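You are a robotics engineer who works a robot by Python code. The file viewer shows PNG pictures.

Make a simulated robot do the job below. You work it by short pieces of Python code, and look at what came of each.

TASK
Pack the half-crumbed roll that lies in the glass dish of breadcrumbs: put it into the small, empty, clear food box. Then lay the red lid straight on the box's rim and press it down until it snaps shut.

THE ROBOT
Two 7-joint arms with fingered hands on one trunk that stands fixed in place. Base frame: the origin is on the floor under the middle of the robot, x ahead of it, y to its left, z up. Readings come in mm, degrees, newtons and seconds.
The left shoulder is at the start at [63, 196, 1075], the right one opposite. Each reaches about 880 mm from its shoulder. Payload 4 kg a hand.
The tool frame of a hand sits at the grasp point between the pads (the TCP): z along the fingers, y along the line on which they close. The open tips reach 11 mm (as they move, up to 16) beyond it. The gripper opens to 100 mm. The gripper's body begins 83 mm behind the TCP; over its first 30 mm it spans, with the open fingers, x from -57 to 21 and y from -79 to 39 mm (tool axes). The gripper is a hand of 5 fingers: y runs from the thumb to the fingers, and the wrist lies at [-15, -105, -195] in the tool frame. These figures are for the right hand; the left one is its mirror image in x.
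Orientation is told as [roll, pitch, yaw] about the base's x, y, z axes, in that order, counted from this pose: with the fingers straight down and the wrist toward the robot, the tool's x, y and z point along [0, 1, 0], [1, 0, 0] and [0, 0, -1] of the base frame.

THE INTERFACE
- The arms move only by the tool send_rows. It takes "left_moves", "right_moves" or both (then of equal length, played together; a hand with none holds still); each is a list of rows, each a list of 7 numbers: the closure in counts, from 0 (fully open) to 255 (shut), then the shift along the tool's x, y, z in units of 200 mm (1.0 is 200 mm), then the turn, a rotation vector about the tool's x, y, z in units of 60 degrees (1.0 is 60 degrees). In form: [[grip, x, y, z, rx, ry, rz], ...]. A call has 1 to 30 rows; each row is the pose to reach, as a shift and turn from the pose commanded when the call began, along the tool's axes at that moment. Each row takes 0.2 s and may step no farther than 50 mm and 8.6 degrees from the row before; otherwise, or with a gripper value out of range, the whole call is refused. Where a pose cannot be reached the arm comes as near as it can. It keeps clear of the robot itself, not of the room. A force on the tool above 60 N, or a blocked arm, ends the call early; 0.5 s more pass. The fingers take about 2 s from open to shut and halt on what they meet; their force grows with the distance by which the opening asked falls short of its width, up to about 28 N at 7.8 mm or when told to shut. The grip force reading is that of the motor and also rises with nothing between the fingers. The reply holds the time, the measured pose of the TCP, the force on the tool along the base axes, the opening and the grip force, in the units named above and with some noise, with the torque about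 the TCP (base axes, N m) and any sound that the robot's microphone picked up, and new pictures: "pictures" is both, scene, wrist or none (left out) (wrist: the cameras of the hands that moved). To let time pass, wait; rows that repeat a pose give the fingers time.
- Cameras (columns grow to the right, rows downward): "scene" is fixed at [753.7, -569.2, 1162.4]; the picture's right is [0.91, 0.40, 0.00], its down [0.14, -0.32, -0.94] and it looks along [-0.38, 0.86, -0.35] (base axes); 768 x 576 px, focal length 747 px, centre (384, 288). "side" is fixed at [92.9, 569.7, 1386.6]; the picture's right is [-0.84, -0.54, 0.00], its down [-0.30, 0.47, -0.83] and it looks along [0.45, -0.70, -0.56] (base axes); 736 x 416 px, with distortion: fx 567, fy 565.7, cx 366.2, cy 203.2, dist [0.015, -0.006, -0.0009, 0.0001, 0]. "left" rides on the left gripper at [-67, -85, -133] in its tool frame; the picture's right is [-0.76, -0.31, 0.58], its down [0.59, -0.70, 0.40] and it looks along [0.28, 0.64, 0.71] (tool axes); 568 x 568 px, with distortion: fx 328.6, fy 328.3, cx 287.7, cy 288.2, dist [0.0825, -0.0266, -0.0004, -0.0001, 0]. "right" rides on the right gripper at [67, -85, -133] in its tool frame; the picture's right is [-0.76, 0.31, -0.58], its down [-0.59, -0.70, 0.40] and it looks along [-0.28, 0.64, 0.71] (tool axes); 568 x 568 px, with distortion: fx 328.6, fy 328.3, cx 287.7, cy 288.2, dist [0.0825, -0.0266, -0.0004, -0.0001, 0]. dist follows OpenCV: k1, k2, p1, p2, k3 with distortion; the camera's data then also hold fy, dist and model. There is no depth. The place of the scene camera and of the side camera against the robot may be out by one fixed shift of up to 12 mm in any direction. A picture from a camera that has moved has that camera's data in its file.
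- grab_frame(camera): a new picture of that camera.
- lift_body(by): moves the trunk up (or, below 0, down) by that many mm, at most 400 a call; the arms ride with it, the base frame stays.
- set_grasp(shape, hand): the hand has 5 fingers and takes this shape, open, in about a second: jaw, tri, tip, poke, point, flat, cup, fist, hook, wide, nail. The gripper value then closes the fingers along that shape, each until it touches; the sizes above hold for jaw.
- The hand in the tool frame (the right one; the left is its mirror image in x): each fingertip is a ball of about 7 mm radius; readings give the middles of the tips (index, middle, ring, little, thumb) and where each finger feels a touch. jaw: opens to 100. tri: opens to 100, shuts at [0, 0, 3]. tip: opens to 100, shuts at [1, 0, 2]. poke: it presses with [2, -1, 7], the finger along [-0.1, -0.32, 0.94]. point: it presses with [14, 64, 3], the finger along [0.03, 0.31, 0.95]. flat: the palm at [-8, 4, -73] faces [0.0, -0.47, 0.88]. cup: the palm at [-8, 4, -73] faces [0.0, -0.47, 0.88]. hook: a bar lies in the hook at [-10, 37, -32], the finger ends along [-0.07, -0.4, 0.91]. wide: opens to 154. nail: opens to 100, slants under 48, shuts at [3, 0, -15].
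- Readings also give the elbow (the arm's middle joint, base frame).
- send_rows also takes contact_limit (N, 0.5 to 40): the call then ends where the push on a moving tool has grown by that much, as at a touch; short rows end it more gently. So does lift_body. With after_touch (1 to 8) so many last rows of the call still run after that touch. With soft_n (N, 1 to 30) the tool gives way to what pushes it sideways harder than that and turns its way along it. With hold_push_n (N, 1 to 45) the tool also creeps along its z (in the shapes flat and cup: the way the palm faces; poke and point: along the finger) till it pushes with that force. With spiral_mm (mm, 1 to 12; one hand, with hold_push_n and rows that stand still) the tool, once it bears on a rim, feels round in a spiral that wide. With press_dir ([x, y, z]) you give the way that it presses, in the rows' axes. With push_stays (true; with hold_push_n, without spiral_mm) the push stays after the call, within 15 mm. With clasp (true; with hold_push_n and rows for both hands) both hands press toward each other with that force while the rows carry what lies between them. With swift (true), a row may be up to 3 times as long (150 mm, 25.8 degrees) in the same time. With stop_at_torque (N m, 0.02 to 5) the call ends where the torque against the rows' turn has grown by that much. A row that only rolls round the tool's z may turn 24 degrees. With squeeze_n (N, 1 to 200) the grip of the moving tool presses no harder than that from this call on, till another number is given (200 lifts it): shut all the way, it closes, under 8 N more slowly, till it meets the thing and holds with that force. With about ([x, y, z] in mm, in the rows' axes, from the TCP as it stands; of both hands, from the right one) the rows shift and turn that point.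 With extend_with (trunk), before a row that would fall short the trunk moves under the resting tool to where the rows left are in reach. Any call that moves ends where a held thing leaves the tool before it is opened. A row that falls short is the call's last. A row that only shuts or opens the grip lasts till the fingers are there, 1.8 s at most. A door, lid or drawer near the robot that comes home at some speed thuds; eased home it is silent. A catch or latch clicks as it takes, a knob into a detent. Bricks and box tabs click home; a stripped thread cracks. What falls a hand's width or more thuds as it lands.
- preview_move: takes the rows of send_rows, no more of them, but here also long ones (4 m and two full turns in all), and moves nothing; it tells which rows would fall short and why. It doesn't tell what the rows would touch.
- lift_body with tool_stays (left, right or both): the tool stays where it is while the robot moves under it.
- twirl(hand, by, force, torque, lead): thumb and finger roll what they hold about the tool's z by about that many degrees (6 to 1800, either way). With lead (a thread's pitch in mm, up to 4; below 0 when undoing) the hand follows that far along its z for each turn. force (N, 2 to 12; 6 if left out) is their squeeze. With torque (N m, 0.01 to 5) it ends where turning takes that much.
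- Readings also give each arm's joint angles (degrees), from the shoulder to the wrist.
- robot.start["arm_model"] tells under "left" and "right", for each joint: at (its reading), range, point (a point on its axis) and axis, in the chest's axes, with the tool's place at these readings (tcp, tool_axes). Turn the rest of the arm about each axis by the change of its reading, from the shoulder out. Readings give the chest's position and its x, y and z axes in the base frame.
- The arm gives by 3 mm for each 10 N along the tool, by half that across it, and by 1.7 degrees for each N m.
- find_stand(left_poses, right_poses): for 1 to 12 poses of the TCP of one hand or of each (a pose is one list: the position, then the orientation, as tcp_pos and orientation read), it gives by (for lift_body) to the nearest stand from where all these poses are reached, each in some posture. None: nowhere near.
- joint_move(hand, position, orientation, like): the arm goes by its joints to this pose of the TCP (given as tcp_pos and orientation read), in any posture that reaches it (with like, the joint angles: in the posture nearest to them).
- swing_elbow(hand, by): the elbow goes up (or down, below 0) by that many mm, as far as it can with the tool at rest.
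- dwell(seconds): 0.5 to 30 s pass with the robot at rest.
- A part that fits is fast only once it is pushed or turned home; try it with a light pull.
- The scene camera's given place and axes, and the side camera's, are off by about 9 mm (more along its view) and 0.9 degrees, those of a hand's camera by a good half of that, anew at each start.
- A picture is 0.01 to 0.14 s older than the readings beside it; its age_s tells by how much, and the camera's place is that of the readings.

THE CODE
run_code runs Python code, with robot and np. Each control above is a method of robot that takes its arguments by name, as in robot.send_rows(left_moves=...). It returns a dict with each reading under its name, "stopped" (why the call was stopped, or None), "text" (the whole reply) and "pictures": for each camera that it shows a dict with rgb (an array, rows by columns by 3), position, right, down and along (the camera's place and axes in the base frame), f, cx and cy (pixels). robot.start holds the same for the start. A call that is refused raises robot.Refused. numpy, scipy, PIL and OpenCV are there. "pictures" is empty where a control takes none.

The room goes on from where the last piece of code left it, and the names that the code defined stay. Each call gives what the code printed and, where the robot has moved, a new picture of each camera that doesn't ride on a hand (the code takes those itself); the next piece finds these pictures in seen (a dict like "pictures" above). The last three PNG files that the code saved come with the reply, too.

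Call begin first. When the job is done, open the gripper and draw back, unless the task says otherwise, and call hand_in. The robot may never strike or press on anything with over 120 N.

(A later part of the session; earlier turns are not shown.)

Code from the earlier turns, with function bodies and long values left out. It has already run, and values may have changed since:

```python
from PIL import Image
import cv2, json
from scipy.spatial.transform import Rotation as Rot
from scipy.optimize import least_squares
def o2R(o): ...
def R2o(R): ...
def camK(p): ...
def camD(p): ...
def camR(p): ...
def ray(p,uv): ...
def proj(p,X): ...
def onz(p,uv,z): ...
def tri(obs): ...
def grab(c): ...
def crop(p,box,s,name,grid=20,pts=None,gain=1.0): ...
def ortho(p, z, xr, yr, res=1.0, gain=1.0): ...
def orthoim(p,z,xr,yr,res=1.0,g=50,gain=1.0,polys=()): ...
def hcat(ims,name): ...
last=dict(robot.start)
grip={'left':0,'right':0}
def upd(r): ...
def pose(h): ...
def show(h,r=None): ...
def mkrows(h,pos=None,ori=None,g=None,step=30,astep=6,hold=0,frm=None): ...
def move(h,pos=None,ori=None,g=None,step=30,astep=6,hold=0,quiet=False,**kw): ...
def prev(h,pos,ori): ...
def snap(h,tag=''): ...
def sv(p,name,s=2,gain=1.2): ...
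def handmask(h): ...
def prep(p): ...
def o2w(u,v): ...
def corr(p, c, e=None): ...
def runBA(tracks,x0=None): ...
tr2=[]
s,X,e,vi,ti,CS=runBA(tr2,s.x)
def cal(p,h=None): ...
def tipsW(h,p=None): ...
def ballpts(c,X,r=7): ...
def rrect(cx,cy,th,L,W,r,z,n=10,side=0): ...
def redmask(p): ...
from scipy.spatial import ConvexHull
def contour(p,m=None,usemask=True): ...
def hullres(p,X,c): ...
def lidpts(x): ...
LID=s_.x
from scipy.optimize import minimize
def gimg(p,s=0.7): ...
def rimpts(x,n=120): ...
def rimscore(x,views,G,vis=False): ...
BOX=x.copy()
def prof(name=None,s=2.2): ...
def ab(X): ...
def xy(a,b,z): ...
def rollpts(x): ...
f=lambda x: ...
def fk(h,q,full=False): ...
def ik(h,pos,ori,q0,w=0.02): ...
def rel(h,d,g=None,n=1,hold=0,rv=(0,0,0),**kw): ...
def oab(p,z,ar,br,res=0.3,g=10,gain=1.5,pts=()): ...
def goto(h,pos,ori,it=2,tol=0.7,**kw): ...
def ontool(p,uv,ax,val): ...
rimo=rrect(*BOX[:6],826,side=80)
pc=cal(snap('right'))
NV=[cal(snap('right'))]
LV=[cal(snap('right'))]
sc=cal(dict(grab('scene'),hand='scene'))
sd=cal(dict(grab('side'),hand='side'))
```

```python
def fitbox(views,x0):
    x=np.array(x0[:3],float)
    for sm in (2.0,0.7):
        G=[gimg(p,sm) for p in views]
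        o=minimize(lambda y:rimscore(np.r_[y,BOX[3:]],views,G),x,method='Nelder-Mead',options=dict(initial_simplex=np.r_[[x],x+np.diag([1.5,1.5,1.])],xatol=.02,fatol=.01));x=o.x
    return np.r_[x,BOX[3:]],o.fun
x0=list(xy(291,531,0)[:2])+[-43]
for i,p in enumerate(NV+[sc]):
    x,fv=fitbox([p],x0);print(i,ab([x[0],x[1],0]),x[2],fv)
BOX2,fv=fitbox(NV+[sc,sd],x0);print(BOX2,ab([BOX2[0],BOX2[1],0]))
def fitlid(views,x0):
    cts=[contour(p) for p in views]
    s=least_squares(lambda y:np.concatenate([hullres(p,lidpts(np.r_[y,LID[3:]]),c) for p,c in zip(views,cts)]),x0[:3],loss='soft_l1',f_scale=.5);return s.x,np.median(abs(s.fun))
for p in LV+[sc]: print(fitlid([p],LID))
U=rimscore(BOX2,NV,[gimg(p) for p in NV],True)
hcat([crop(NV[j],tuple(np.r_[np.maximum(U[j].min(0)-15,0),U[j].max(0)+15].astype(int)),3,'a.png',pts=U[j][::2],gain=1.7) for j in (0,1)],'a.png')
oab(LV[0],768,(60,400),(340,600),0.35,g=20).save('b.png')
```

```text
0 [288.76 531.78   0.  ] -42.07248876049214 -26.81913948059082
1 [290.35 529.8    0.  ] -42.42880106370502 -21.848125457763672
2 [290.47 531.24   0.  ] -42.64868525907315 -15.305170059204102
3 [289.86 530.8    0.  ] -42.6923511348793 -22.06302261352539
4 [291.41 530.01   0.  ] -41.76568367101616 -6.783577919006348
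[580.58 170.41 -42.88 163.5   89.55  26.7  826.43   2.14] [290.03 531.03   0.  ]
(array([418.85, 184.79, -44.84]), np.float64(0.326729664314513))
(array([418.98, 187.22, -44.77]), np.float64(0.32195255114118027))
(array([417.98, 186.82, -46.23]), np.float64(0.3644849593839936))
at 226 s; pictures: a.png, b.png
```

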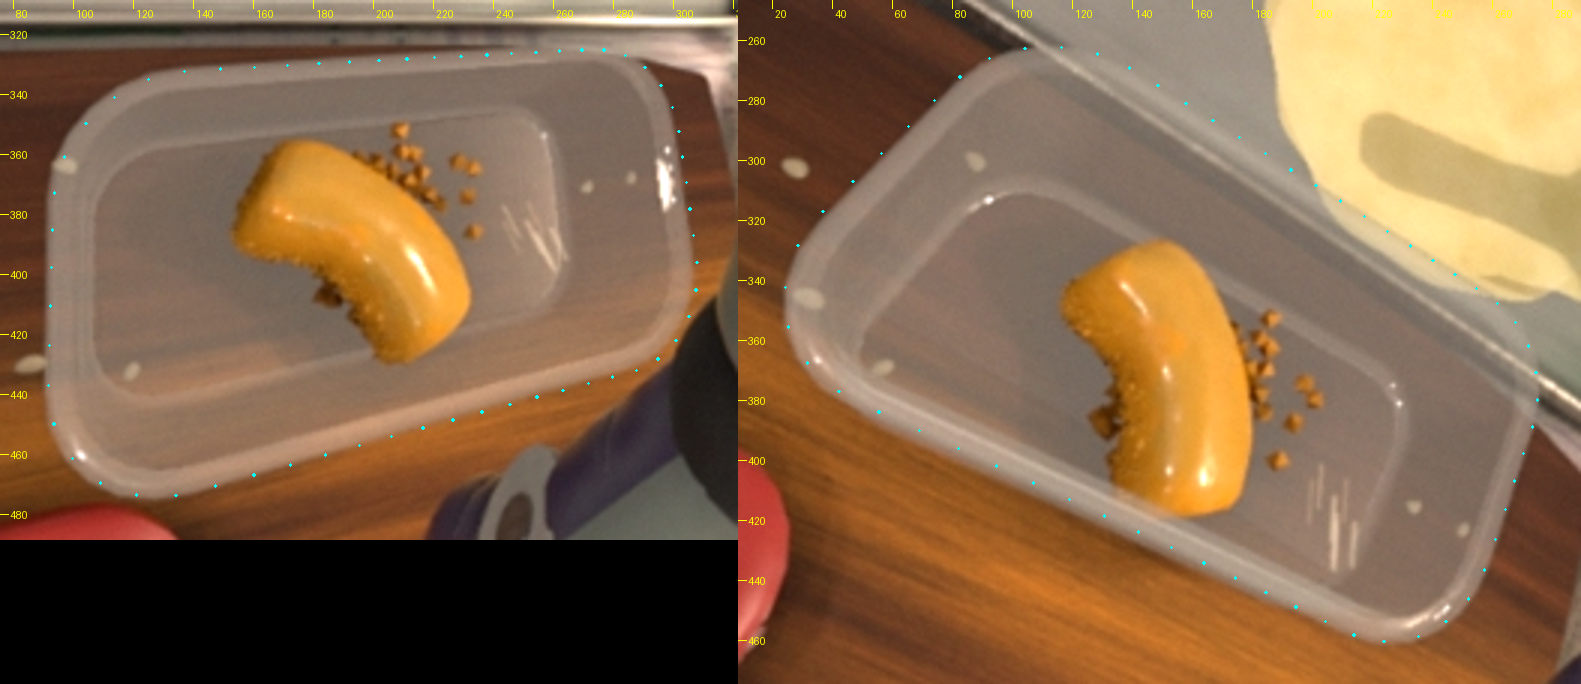

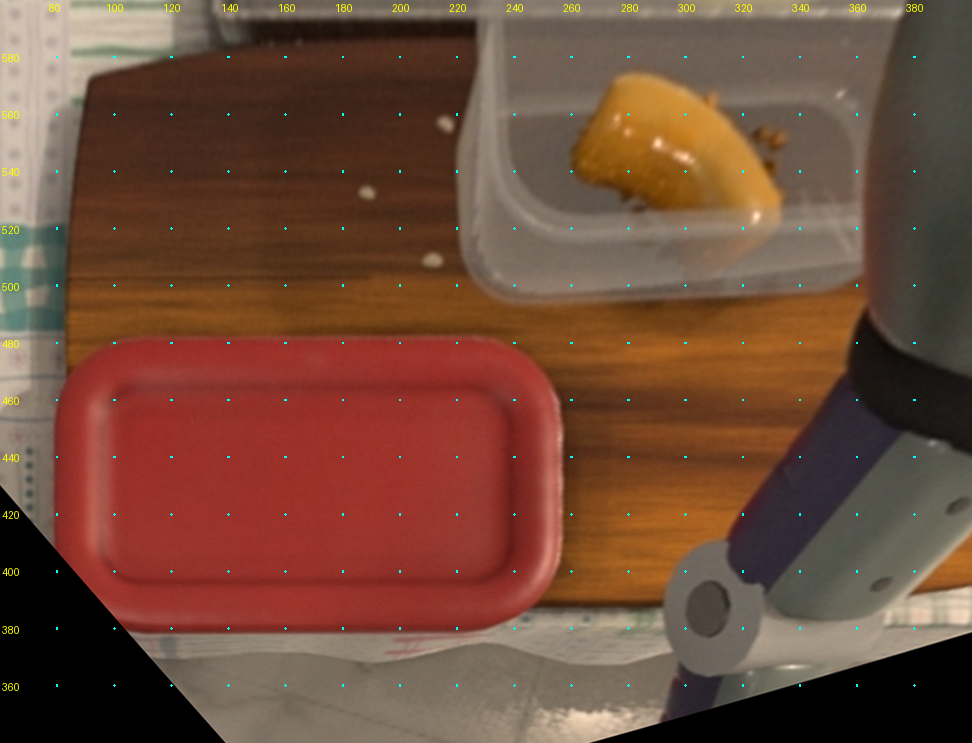

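```python
XT=X.copy();TR=tr2
def patch(p,Xk,h,res=1.0):
    s=np.arange(-h,h+1)*res;A,B=np.meshgrid(s,s)
    W=np.c_[Xk[0]+A.ravel(),Xk[1]+B.ravel(),np.full(A.size,Xk[2])]
    Xc=(W-p['position'])@camR(p)
    if Xc[:,2].min()<50: return None
    x=Xc[:,0]/Xc[:,2];y=Xc[:,1]/Xc[:,2];r2=x*x+y*y
    k1,k2,p1,p2,k3=camD(p);f=1+k1*r2+k2*r2**2;K=camK(p)
    u=K[0,0]*(x*f+2*p1*x*y+p2*(r2+2*x*x))+K[0,2];v=K[1,1]*(y*f+p1*(r2+2*y*y)+2*p2*x*y)+K[1,2]
    Hh,Ww=p['rgb'].shape[:2]
    if r2.max()>1.8 or u.min()<1 or v.min()<1 or u.max()>Ww-2 or v.max()>Hh-2: return None
    if 'gray' not in p: p['gray']=cv2.cvtColor(p['rgb'],cv2.COLOR_RGB2GRAY).astype(np.float32)
    return cv2.GaussianBlur(cv2.remap(p['gray'],u.reshape(A.shape).astype(np.float32),v.reshape(A.shape).astype(np.float32),cv2.INTER_CUBIC),(0,0),1.0)
def refine(p,verbose=True):
    Xs=[];Us=[]
    for Xk,t in zip(XT,TR):
        if not(abs(Xk[2]-751.2)<2 or abs(Xk[2]-768)<2): continue
        js=[j for j,_ in t]; d0=Xk-p['position'];d0/=np.linalg.norm(d0)
        j=max(js,key=lambda j:np.dot(d0,(Xk-CS[j]['position']))/np.linalg.norm(Xk-CS[j]['position']))
        B=patch(p,Xk,21)
        if B is None: continue
        T=patch(CS[j],Xk,14)
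        if T is None: continue
        s=cv2.matchTemplate(B,T,cv2.TM_CCOEFF_NORMED);_,mx,_,(a,b)=cv2.minMaxLoc(s)
        if mx<0.88 or min(a,b)<1 or max(a,b)>13: continue
        da=0.5*(s[b,a-1]-s[b,a+1])/(s[b,a-1]-2*mx+s[b,a+1]);db=0.5*(s[b-1,a]-s[b+1,a])/(s[b-1,a]-2*mx+s[b+1,a])
        Xs.append(Xk);Us.append(proj(p,Xk+[a+da-7,b+db-7,0])[0])
    if len(Xs)<10: print('few',len(Xs));return p
    Xs=np.array(Xs);Us=np.array(Us);q=dict(p);q.setdefault('tcp',np.array(p['position']))
    sg=np.array([1,1,1,.2,.2,.2])
    def f(e):
        r=(proj(corr(q,np.zeros(6),e),Xs)-Us).ravel()/.3
        return np.r_[np.sign(r)*np.sqrt(2*np.log1p(r*r/2)),e/sg]
    s=least_squares(f,np.zeros(6));o=corr(q,np.zeros(6),s.x)
    if 'Rt' in p: o['tcp']=p['tcp']+s.x[:3];o['Rt']=Rot.from_rotvec(s.x[3:],degrees=True).as_matrix()@p['Rt']
    if verbose: print(len(Xs),'corr',s.x,'med',np.median(np.linalg.norm(proj(o,Xs)-Us,axis=1)).round(2))
    return o
NVr=[refine(p) for p in NV];LVr=[refine(p) for p in LV]
for i,p in enumerate(NVr):
    x,fv=fitbox([p],BOX2);print(i,ab([x[0],x[1],0]),x[2],fv)
BOX2,fv=fitbox(NVr+[sc,sd],BOX2);print(BOX2,ab([BOX2[0],BOX2[1],0]))
for p in LVr: print(fitlid([p],LID))
move('right',xy(157,430,830),[0,0,45],g=70,hold=3)
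goto('right',xy(157,430,800),[0,0,45.1]);print(last['right_fingertips'],last['right_joint angles'],last['right_elbow'])
pc=refine(cal(snap('right')));print(fitlid([pc],LID));print(ab(tipsW('right',pc)))
sv(pc,'a.png',gain=1.5)
```

```text
84 corr [ 1.07 -2.12  0.63 -0.    0.02 -0.07] med 0.18
169 corr [ 0.57  0.66  0.2  -0.07  0.05  0.02] med 0.09
145 corr [-0.38 -0.44  1.08  0.02  0.1  -0.12] med 0.1
99 corr [ 0.69  0.09  0.89 -0.06  0.    0.01] med 0.17
216 corr [-0.28  1.71  1.3   0.04  0.01  0.03] med 0.11
203 corr [ 0.09 -0.17  0.59 -0.09  0.09 -0.02] med 0.11
0 [291.12 530.99   0.  ] -42.320075082537045 -26.803821563720703
1 [290.29 530.55   0.  ] -42.40525611214794 -21.82871437072754
2 [290.23 531.18   0.  ] -42.601676632648505 -15.362866401672363
3 [290.42 531.33   0.  ] -42.573929602054434 -20.802492141723633
[581.09 170.06 -42.33 163.5   89.55  26.7  826.43   2.14] [290.64 531.14   0.  ]
(array([418.75, 186.87, -44.88]), np.float64(0.3092378733716288))
(array([418.97, 187.04, -44.76]), np.float64(0.31164407444168774))
right pos [414.3 194.1 829.5] ori [ 0.  -0.1 44.9] F [-0.1  1.5  0.8] T [-0.02, 0.01, -0.03] w 116.4 ff 0.0 stop None
right pos [414.6 194.1 799.9] ori [-0.4  0.1 44.7] F [ 0.3  0.2 -0.6] T [0.0, -0.02, -0.01] w 110.9 ff 0.0 stop None
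  ab [155.92 430.42 799.9 ]
[[6.8, 60.8, -2.5], [-10.9, 63.0, 0.5], [-26.6, 63.5, -3.7], [-43.5, 58.2, -24.4], [0.9, -64.1, 0.2]] [94.6, 5.8, -97.8, 111.4, 48.3, -68.6, 70.0] [408.4, -199.8, 1030.9]
191 corr [ 1.34 -0.25  0.47  0.01 -0.02 -0.07] med 0.15
(array([418.81, 186.97, -44.84]), np.float64(0.33436721090399146))
[[150.51 492.31 803.04]
 [168.24 494.42 800.17]
 [183.91 494.85 804.48]
 [200.64 489.5  825.3 ]
 [155.84 367.38 800.54]]
at 232 s; pictures: scene, side, a.png
```

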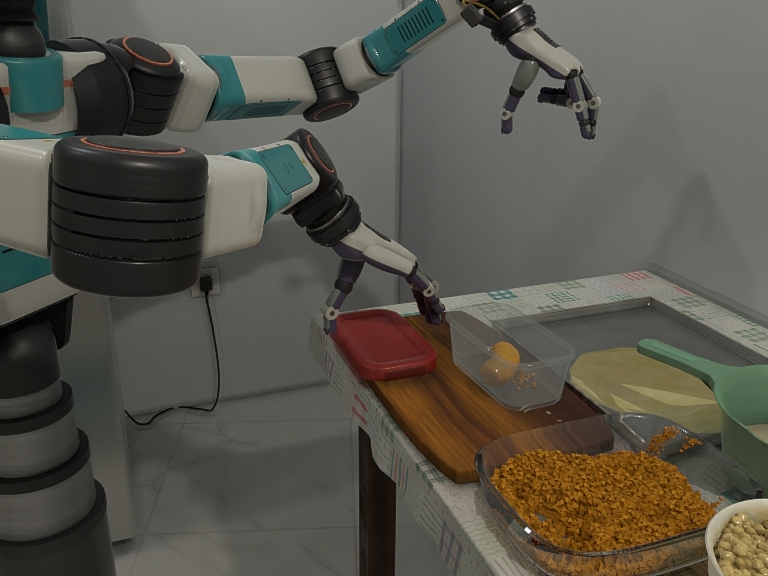

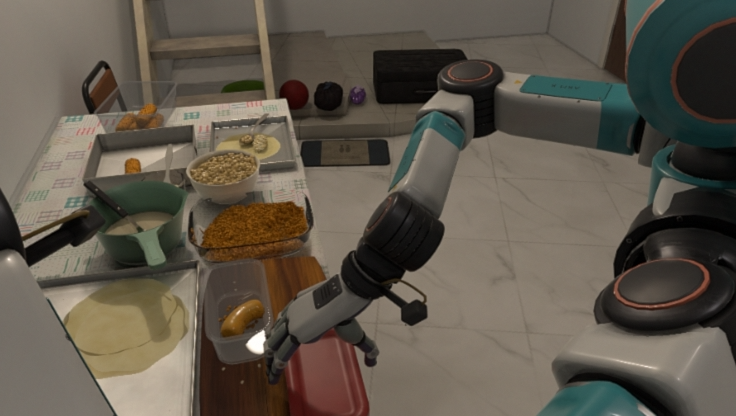

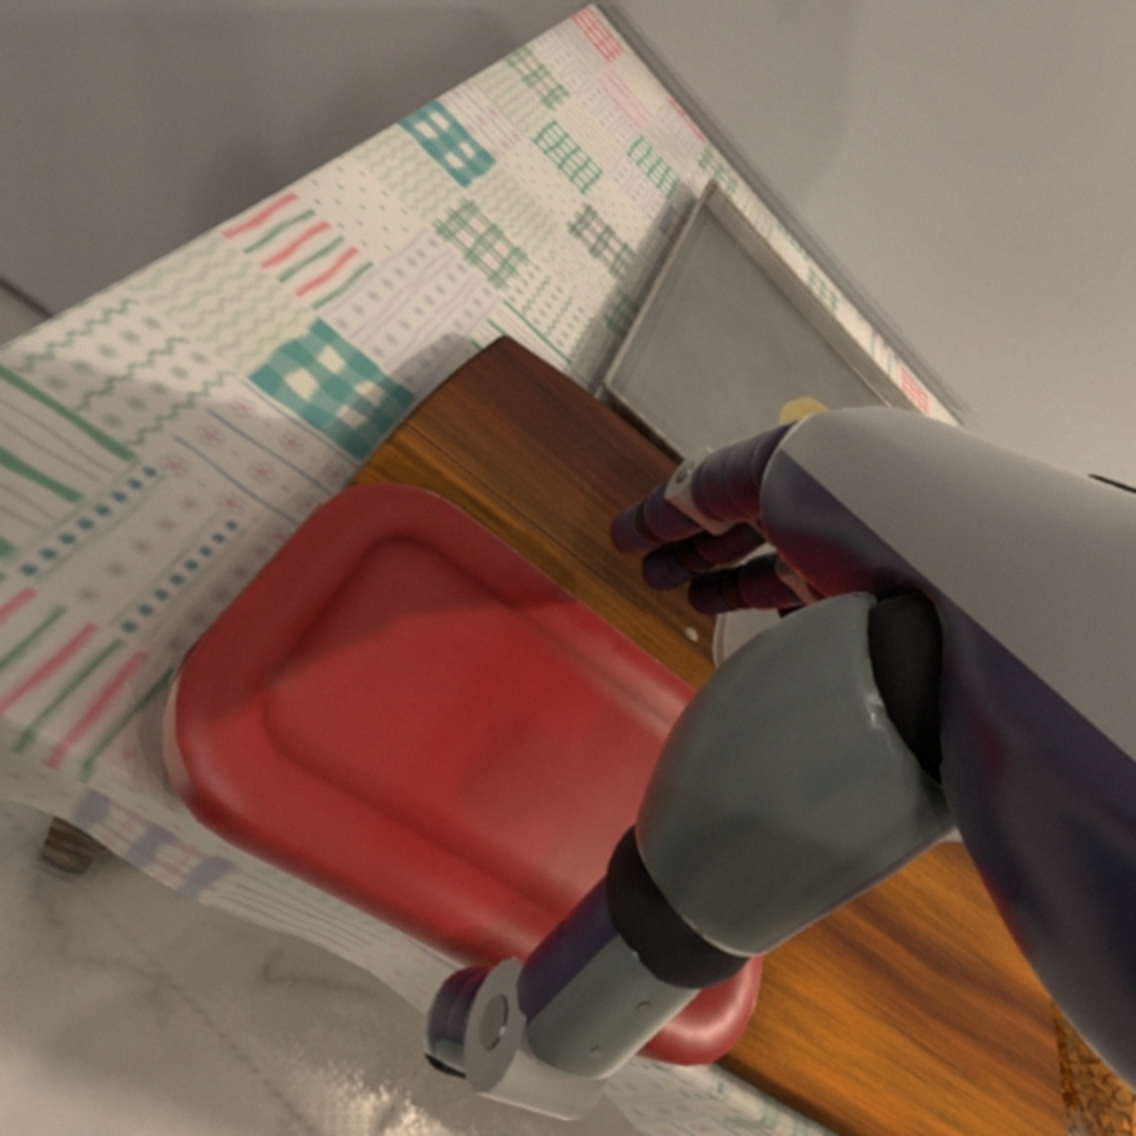

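```python
rel('right',xy(0,-1.5,-15),n=3,rv=(0.3,0,0.3))
r=rel('right',[0,0,-14],n=14,contact_limit=2)
pc=refine(cal(snap('right')));show('right');print(fitlid([pc],LID));print(ab(tipsW('right',pc)),ab(pc['tcp']))
sv(pc,'a.png',gain=1.5)
```

```text
right pos [415.1 192.2 786.1] ori [ 0.1 -0.1 45.3] F [-0.2 -0.4  0.7] T [0.0, 0.01, -0.01] w 110.9 ff 0.0 stop None
    right joints allow a turn about the tool's z of: [110.0, -160.0]
right pos [414.4 192.1 774.2] ori [ 0.1 -0.2 45.3] F [0.2 0.4 1.5] T [-0.01, -0.03, -0.02] w 112.6 ff 0.0 stop stopped in row 14 (right hand): the force on the tool changed by as much as was asked; the commanded pose now lies on the row's line, as far along as the tool got
    right joints allow a turn about the tool's z of: [110.0, -160.0]
    stopped in row 14 (right hand): the force on the tool changed by as much as was asked; the commanded pose now lies on the row's line, as far along as the tool got
164 corr [ 0.25  0.31  0.29  0.03  0.05 -0.05] med 0.13
right pos [414.6 192.1 774.5] ori [ 0.1 -0.2 45.3] F [0.4 0.  1. ] T [0.05, -0.01, -0.04] w 111.3 ff 0.0 stop None
(array([418.85, 186.96, -44.74]), np.float64(0.4622177186961931))
[[150.24 490.16 777.5 ]
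 [168.12 492.55 773.86]
 [183.63 493.   778.62]
 [200.61 487.71 799.25]
 [156.67 365.29 774.39]] [157.29 429.4  774.79]
at 236 s; pictures: scene, side, a.png
```

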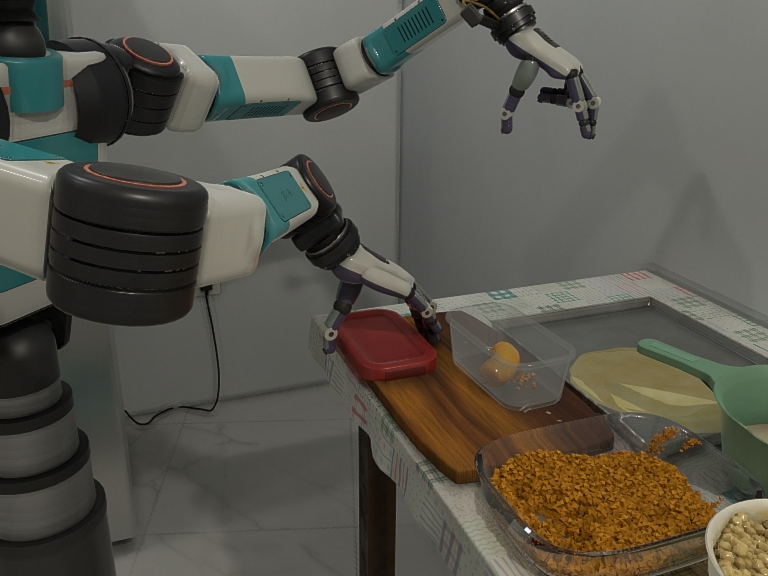

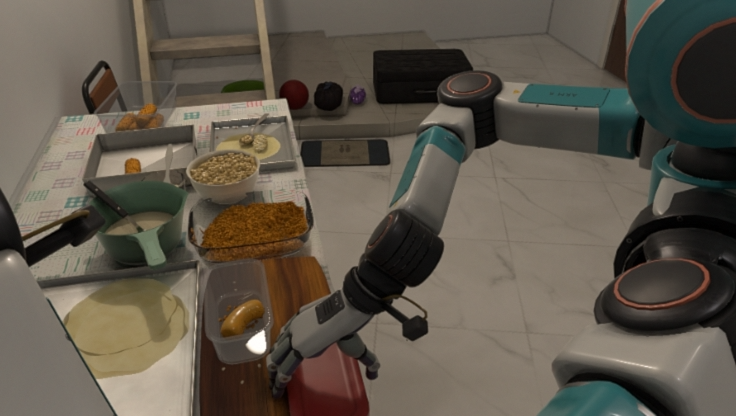

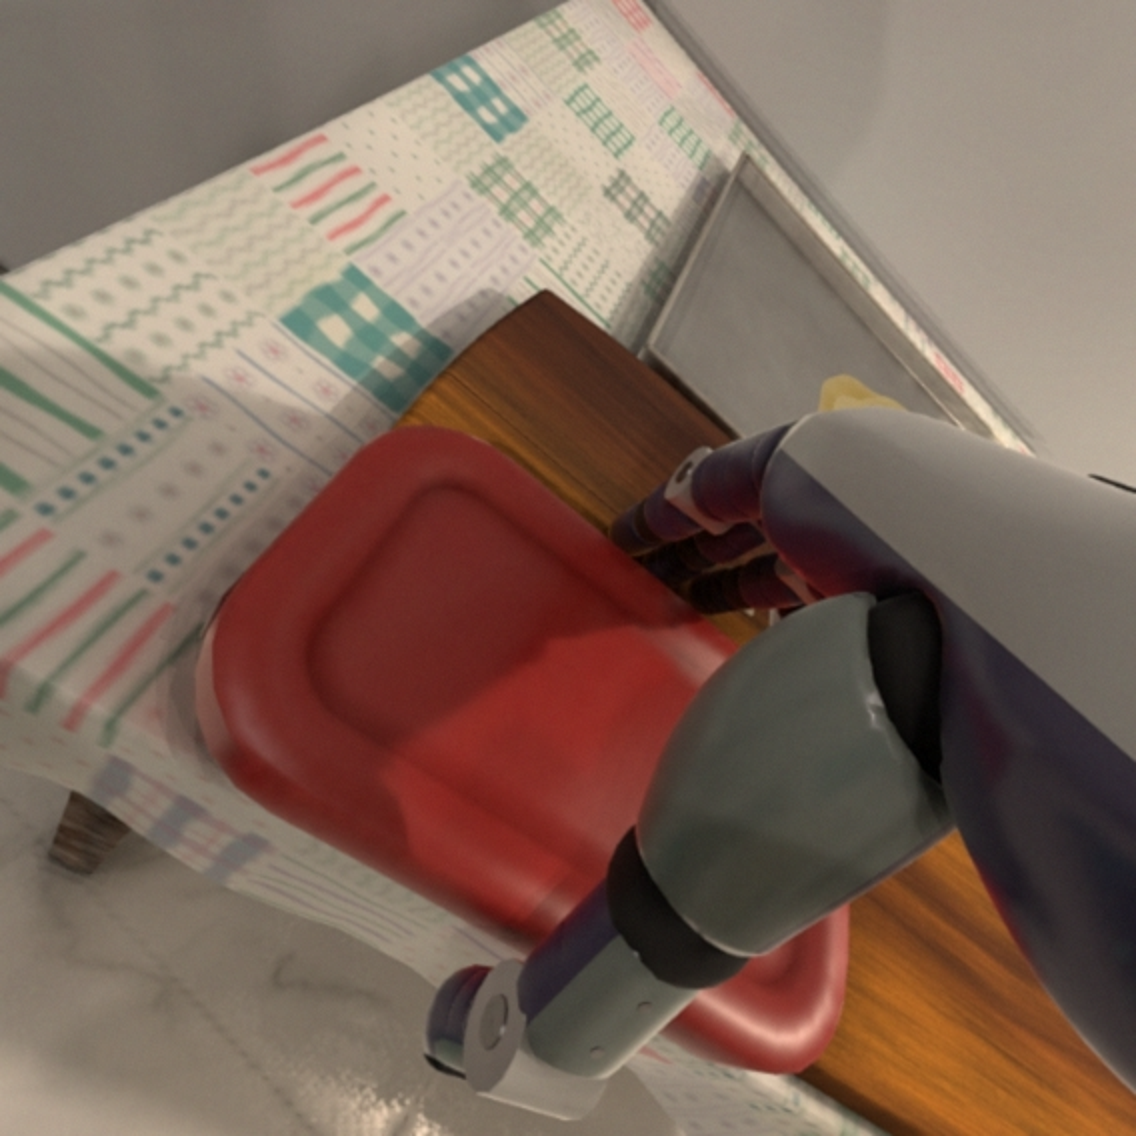

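```python
rel('right',[0,0,3.2],n=1,hold=1)
rel('right',[0,0,0],g=88,hold=2,squeeze_n=12);print(last['right_fingertips'])
rel('right',[0,0,0],g=110,hold=4,squeeze_n=12);print(last['right_fingertips'])
pc=refine(cal(snap('right')));show('right');print(fitlid([pc],LID));print(ab(tipsW('right',pc)),ab(pc['tcp']))
sv(pc,'a.png',gain=1.5)
crop(grab('scene'),(290,250,490,400),5,'b.png',gain=1.5)
```

```text
right pos [414.2 192.8 777.6] ori [ 0.1 -0.2 45.3] F [ 0.3 -0.2  0.6] T [0.0, -0.01, 0.01] w 111.1 ff 0.0 stop None
    right joints allow a turn about the tool's z of: [110.0, -160.0]
right pos [414.1 192.7 777.5] ori [ 0.1 -0.2 45.3] F [-1.1  0.   0.6] T [0.02, -0.02, 0.04] w 100.6 ff 0.1 stop None
    right_touch: [-, [-10.2, 58.3, 10.1], -, -, -]
    right joints allow a turn about the tool's z of: [110.0, -160.0]
[[6.4, 56.3, 0.4], [-10.6, 57.6, 3.2], [-26.7, 58.2, 0.0], [-42.4, 53.7, -21.3], [1.6, -59.4, 3.4]]
right pos [414.3 193.  778. ] ori [ 0.1 -0.2 45.2] F [0.6 1.3 0.9] T [0.09, -0.06, 0.01] w 95.7 ff 12.2 stop None
    right_touch: [[6.8, 48.3, -5.9], [-11.5, 51.2, 6.0], [-28.0, 48.1, -5.7], -, [1.2, -50.5, 1.5]]
    right joints allow a turn about the tool's z of: [110.0, -160.0]
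[[6.0, 54.9, -0.2], [-10.4, 54.3, 4.4], [-28.3, 53.9, -0.8], [-43.7, 49.0, -18.2], [1.2, -55.6, 2.3]]
166 corr [ 0.57 -0.71  0.22  0.06 -0.05 -0.06] med 0.12
right pos [414.3 192.9 778. ] ori [ 0.1 -0.2 45.2] F [-0.3  0.6  2.3] T [0.06, -0.05, -0.03] w 96.0 ff 11.7 stop None
(array([419.28, 187.19, -44.42]), np.float64(0.36690016594084796))
[[151.32 484.14 778.69]
 [167.72 483.61 774.06]
 [185.63 483.23 779.22]
 [201.07 478.28 796.57]
 [156.39 373.67 775.65]] [157.46 429.26 778.22]
at 240 s; pictures: scene, side, a.png, b.png
```

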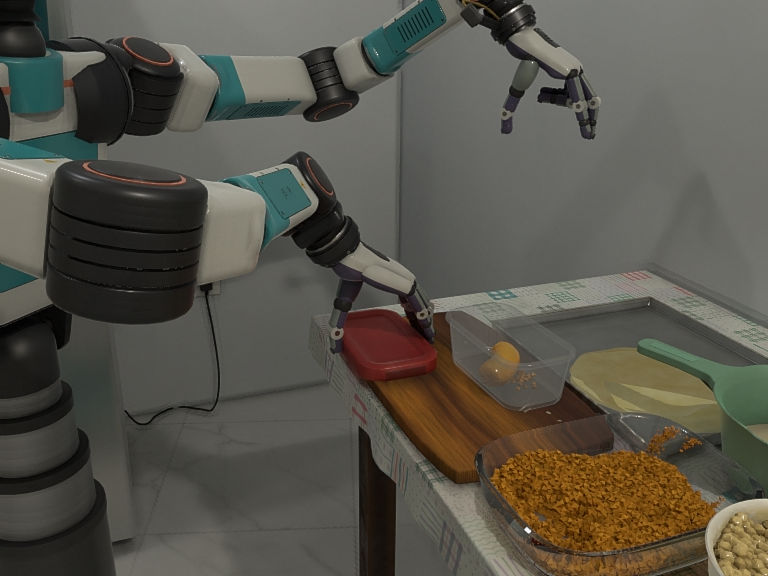

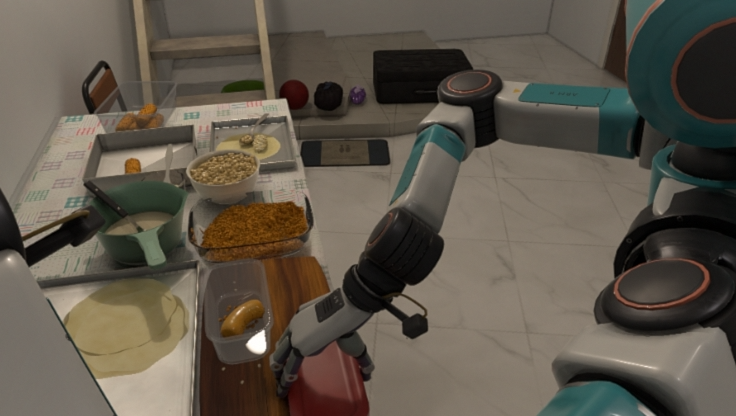

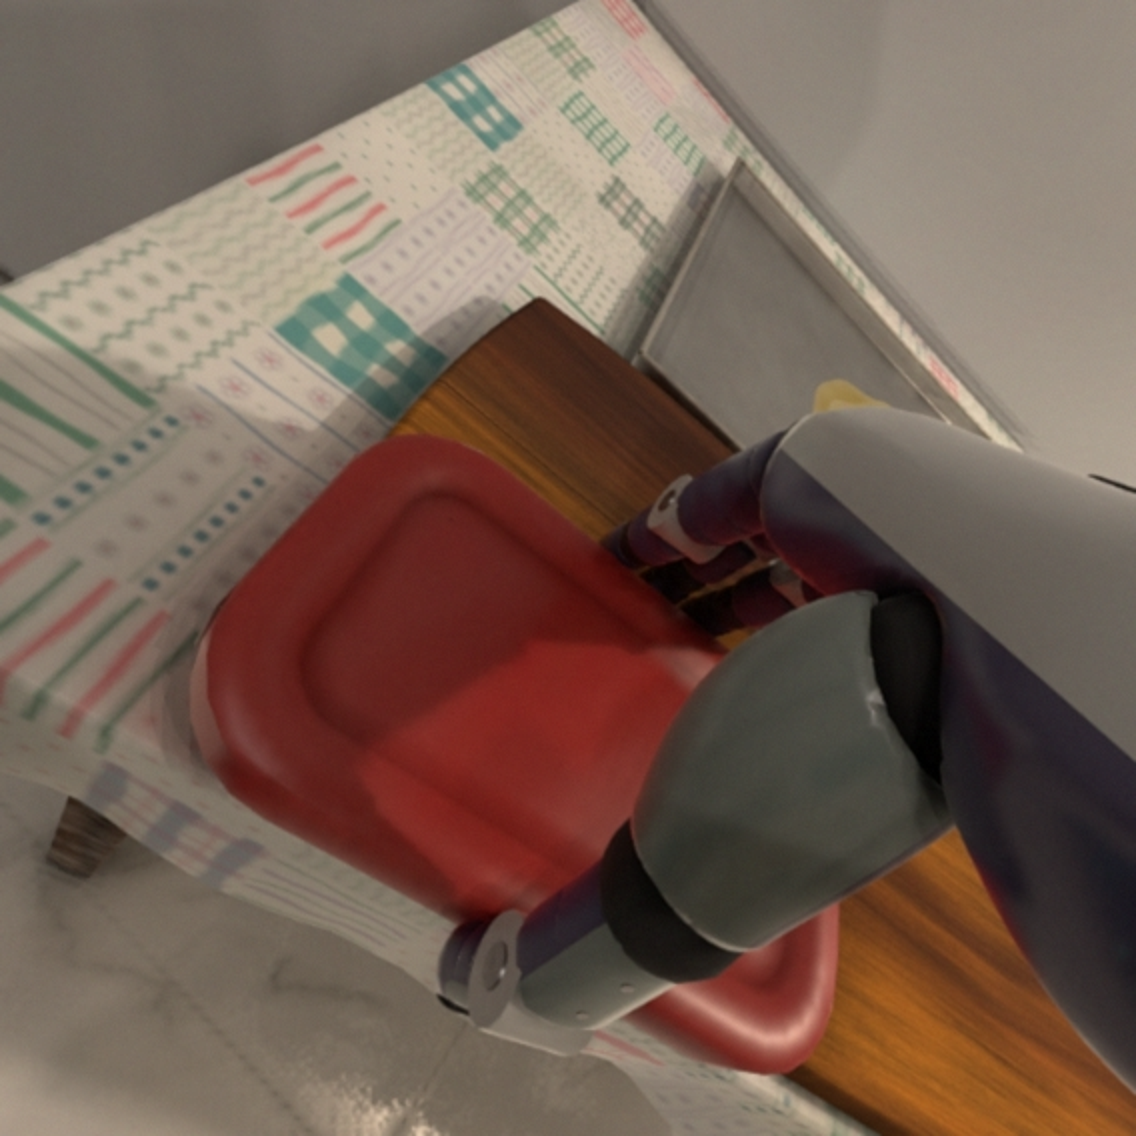

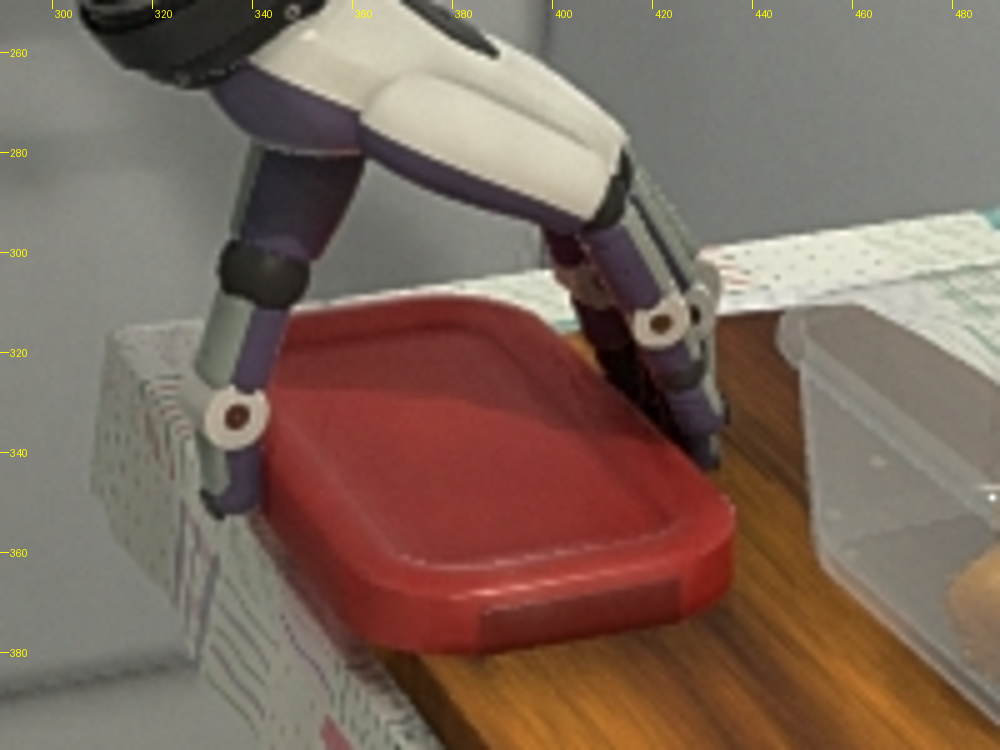

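```python
G0=pc
rel('right',xy(0,-3,14),n=7,hold=1)
rel('right',xy(0,-3,70),n=10,hold=1)
pc=refine(cal(snap('right')));show('right')
sc=cal(dict(grab('scene'),hand='scene'));sd=cal(dict(grab('side'),hand='side'))
# lid in tool frame at grasp
L0=np.r_[419.28,187.19,-44.42,LID[3:]]
LP=(lidpts(L0)-G0['tcp'])@G0['Rt']
W=pc['tcp']+LP@pc['Rt'].T
def hullpts(p,W):
    uv=proj(p,W);h=uv[ConvexHull(uv).vertices];Q=np.r_[h,h[:1]];s_=np.r_[0,np.cumsum(np.linalg.norm(np.diff(Q,axis=0),axis=1))];t=np.arange(0,s_[-1],5)
    return np.c_[np.interp(t,s_,Q[:,0]),np.interp(t,s_,Q[:,1])]
crop(pc,(60,180,460,568),2.6,'a.png',gain=1.6,pts=hullpts(pc,W))
crop(sc,(290,170,490,330),5,'b.png',gain=1.5,pts=hullpts(sc,W))
```

```text
right pos [411.8 190.7 790.9] ori [ 0.1 -0.1 45.2] F [ 0.1 -0.1  0.2] T [0.0, -0.02, -0.01] w 97.3 ff 12.0 stop None
    right_touch: [[6.7, 48.0, -6.4], [-11.2, 47.9, 3.1], [-27.2, 46.8, -5.3], -, [-0.4, -50.1, 1.9]]
    right joints allow a turn about the tool's z of: [110.0, -170.0]
right pos [410.5 187.9 861.1] ori [ 0.1 -0.1 45.2] F [0.4 0.5 0.5] T [-0.01, -0.01, 0.03] w 96.9 ff 12.2 stop None
    right_touch: [[6.2, 47.9, -5.8], [-11.4, 48.3, 2.9], [-28.5, 48.4, -6.3], -, [0.1, -49.4, 2.3]]
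    right joints allow a turn about the tool's z of: [110.0, -170.0]
201 corr [ 0.37  0.16 -0.24 -0.04 -0.01 -0.04] med 0.11
right pos [410.3 188.  860.9] ori [ 0.1 -0.1 45.3] F [-0.3 -0.3 -0.6] T [-0.01, 0.02, -0.01] w 96.2 ff 11.9 stop None
at 245 s; pictures: scene, side, a.png, b.png
```

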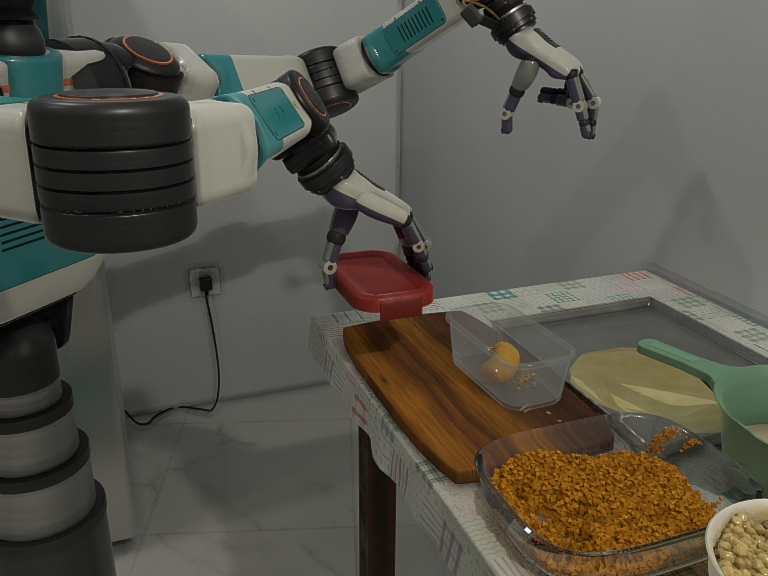

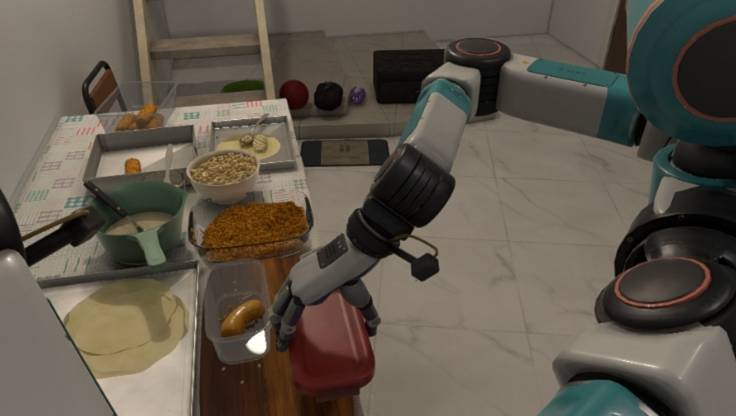

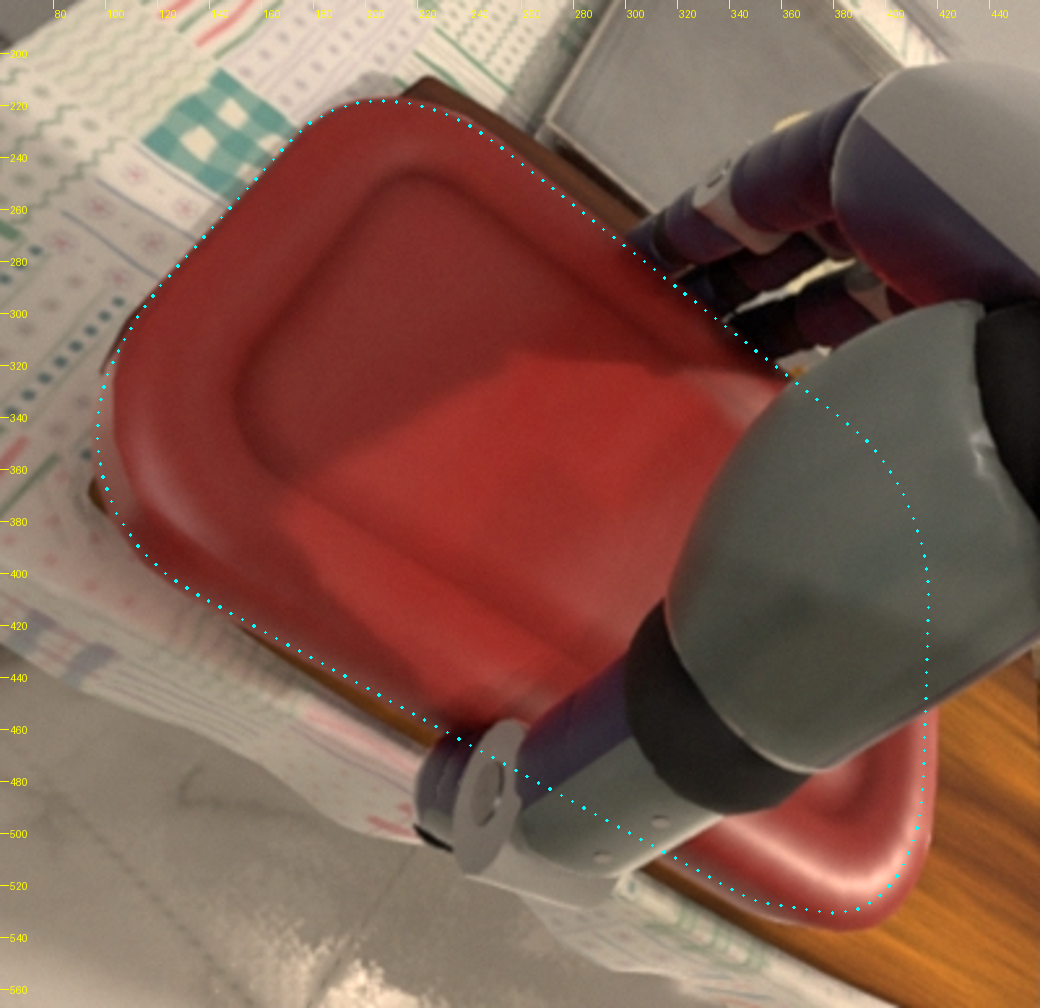

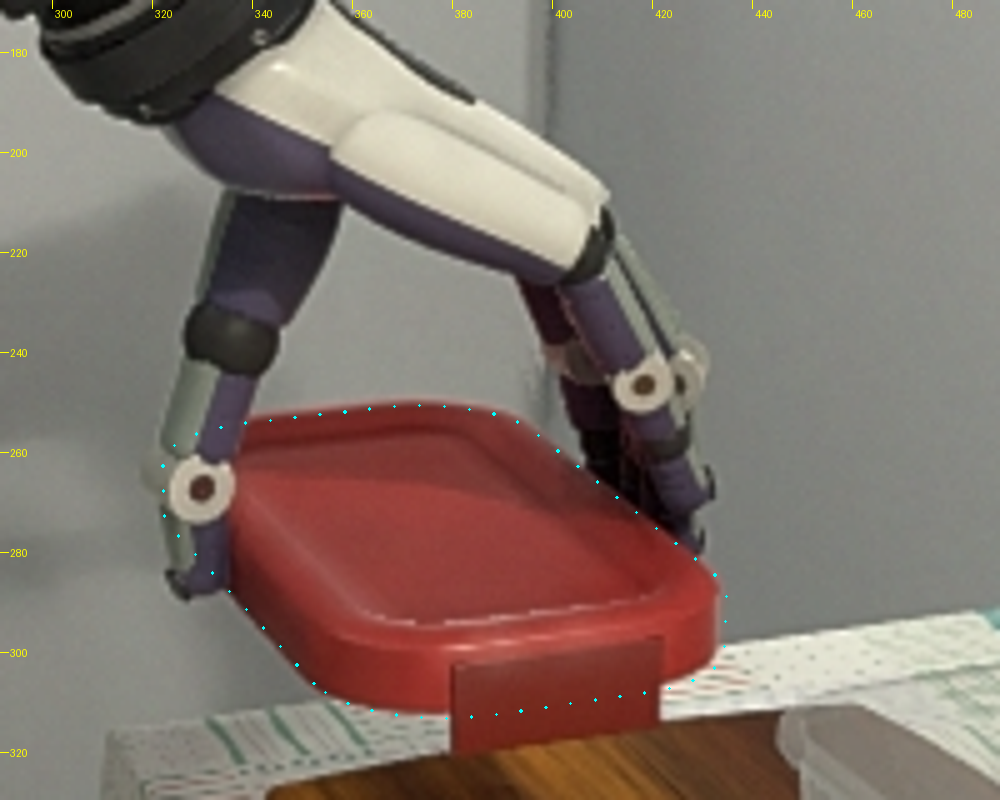

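```python
Rl0=Rot.from_euler('z',-44.42,degrees=True).as_matrix()
LT=(G0['Rt'].T@(np.array([419.28,187.19,768.0])-G0['tcp']),G0['Rt'].T@Rl0)   # lid bottom centre and axes in tool frame
print(LT)
def tcp_for(c,th):
    Rl=Rot.from_euler('z',th,degrees=True).as_matrix();Rt=Rl@LT[1].T
    return np.array(c)-Rt@LT[0],R2o(Rt)
t,o=tcp_for([BOX2[0],BOX2[1],860],BOX2[2]);print(t,o)
move('right',t,o,step=12,astep=2)
print(last['right_joint angles'],last['right_elbow'])
upd(robot.set_grasp(shape='jaw',hand='left'));grip['left']=0
prev('left',xy(70,640,850),[0,0,-45])
move('left',xy(70,640,850),[0,0,-45]);print(last['left_joint angles'],last['left_elbow'])
pl=refine(cal(snap('left')));sv(pl,'a.png',gain=1.4)
```

```text
(array([-6.67, -0.49, 10.2 ]), array([[-1.  ,  0.01,  0.  ],
       [ 0.01,  1.  ,  0.  ],
       [-0.  ,  0.  , -1.  ]]))
[576.51 174.9  870.22] [ 0.11 -0.28 47.23]
right pos [575.2 175.1 870.6] ori [ 0.1 -0.4 47.1] F [ 0.4 -0.1 -0.1] T [0.02, -0.03, -0.02] w 94.2 ff 11.8 stop None
[98.8, 8.2, -89.4, 84.7, 69.4, -58.6, 35.2] [409.1, -214.6, 1062.3]
every row is in reach
left fingertips at the last pose, as now bent (base frame): [[538.0, 358.0, 849.0], [551.0, 370.0, 847.0], [558.0, 388.0, 847.0], [565.0, 401.0, 867.0], [461.0, 443.0, 846.0]]
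left pos [500.7 402.7 849.4] ori [  0.2   0.1 -44.7] F [ 0.6 -0.8 -0.1] T [0.01, 0.01, 0.0] w 98.1 ff 0.1 stop None
[46.0, 82.8, -35.1, 100.1, 105.0, -61.7, -35.3] [123.4, 536.9, 1030.3]
73 corr [-0.18 -0.09 -1.   -0.11  0.18  0.01] med 0.23
at 252 s; pictures: scene, side, a.png
```

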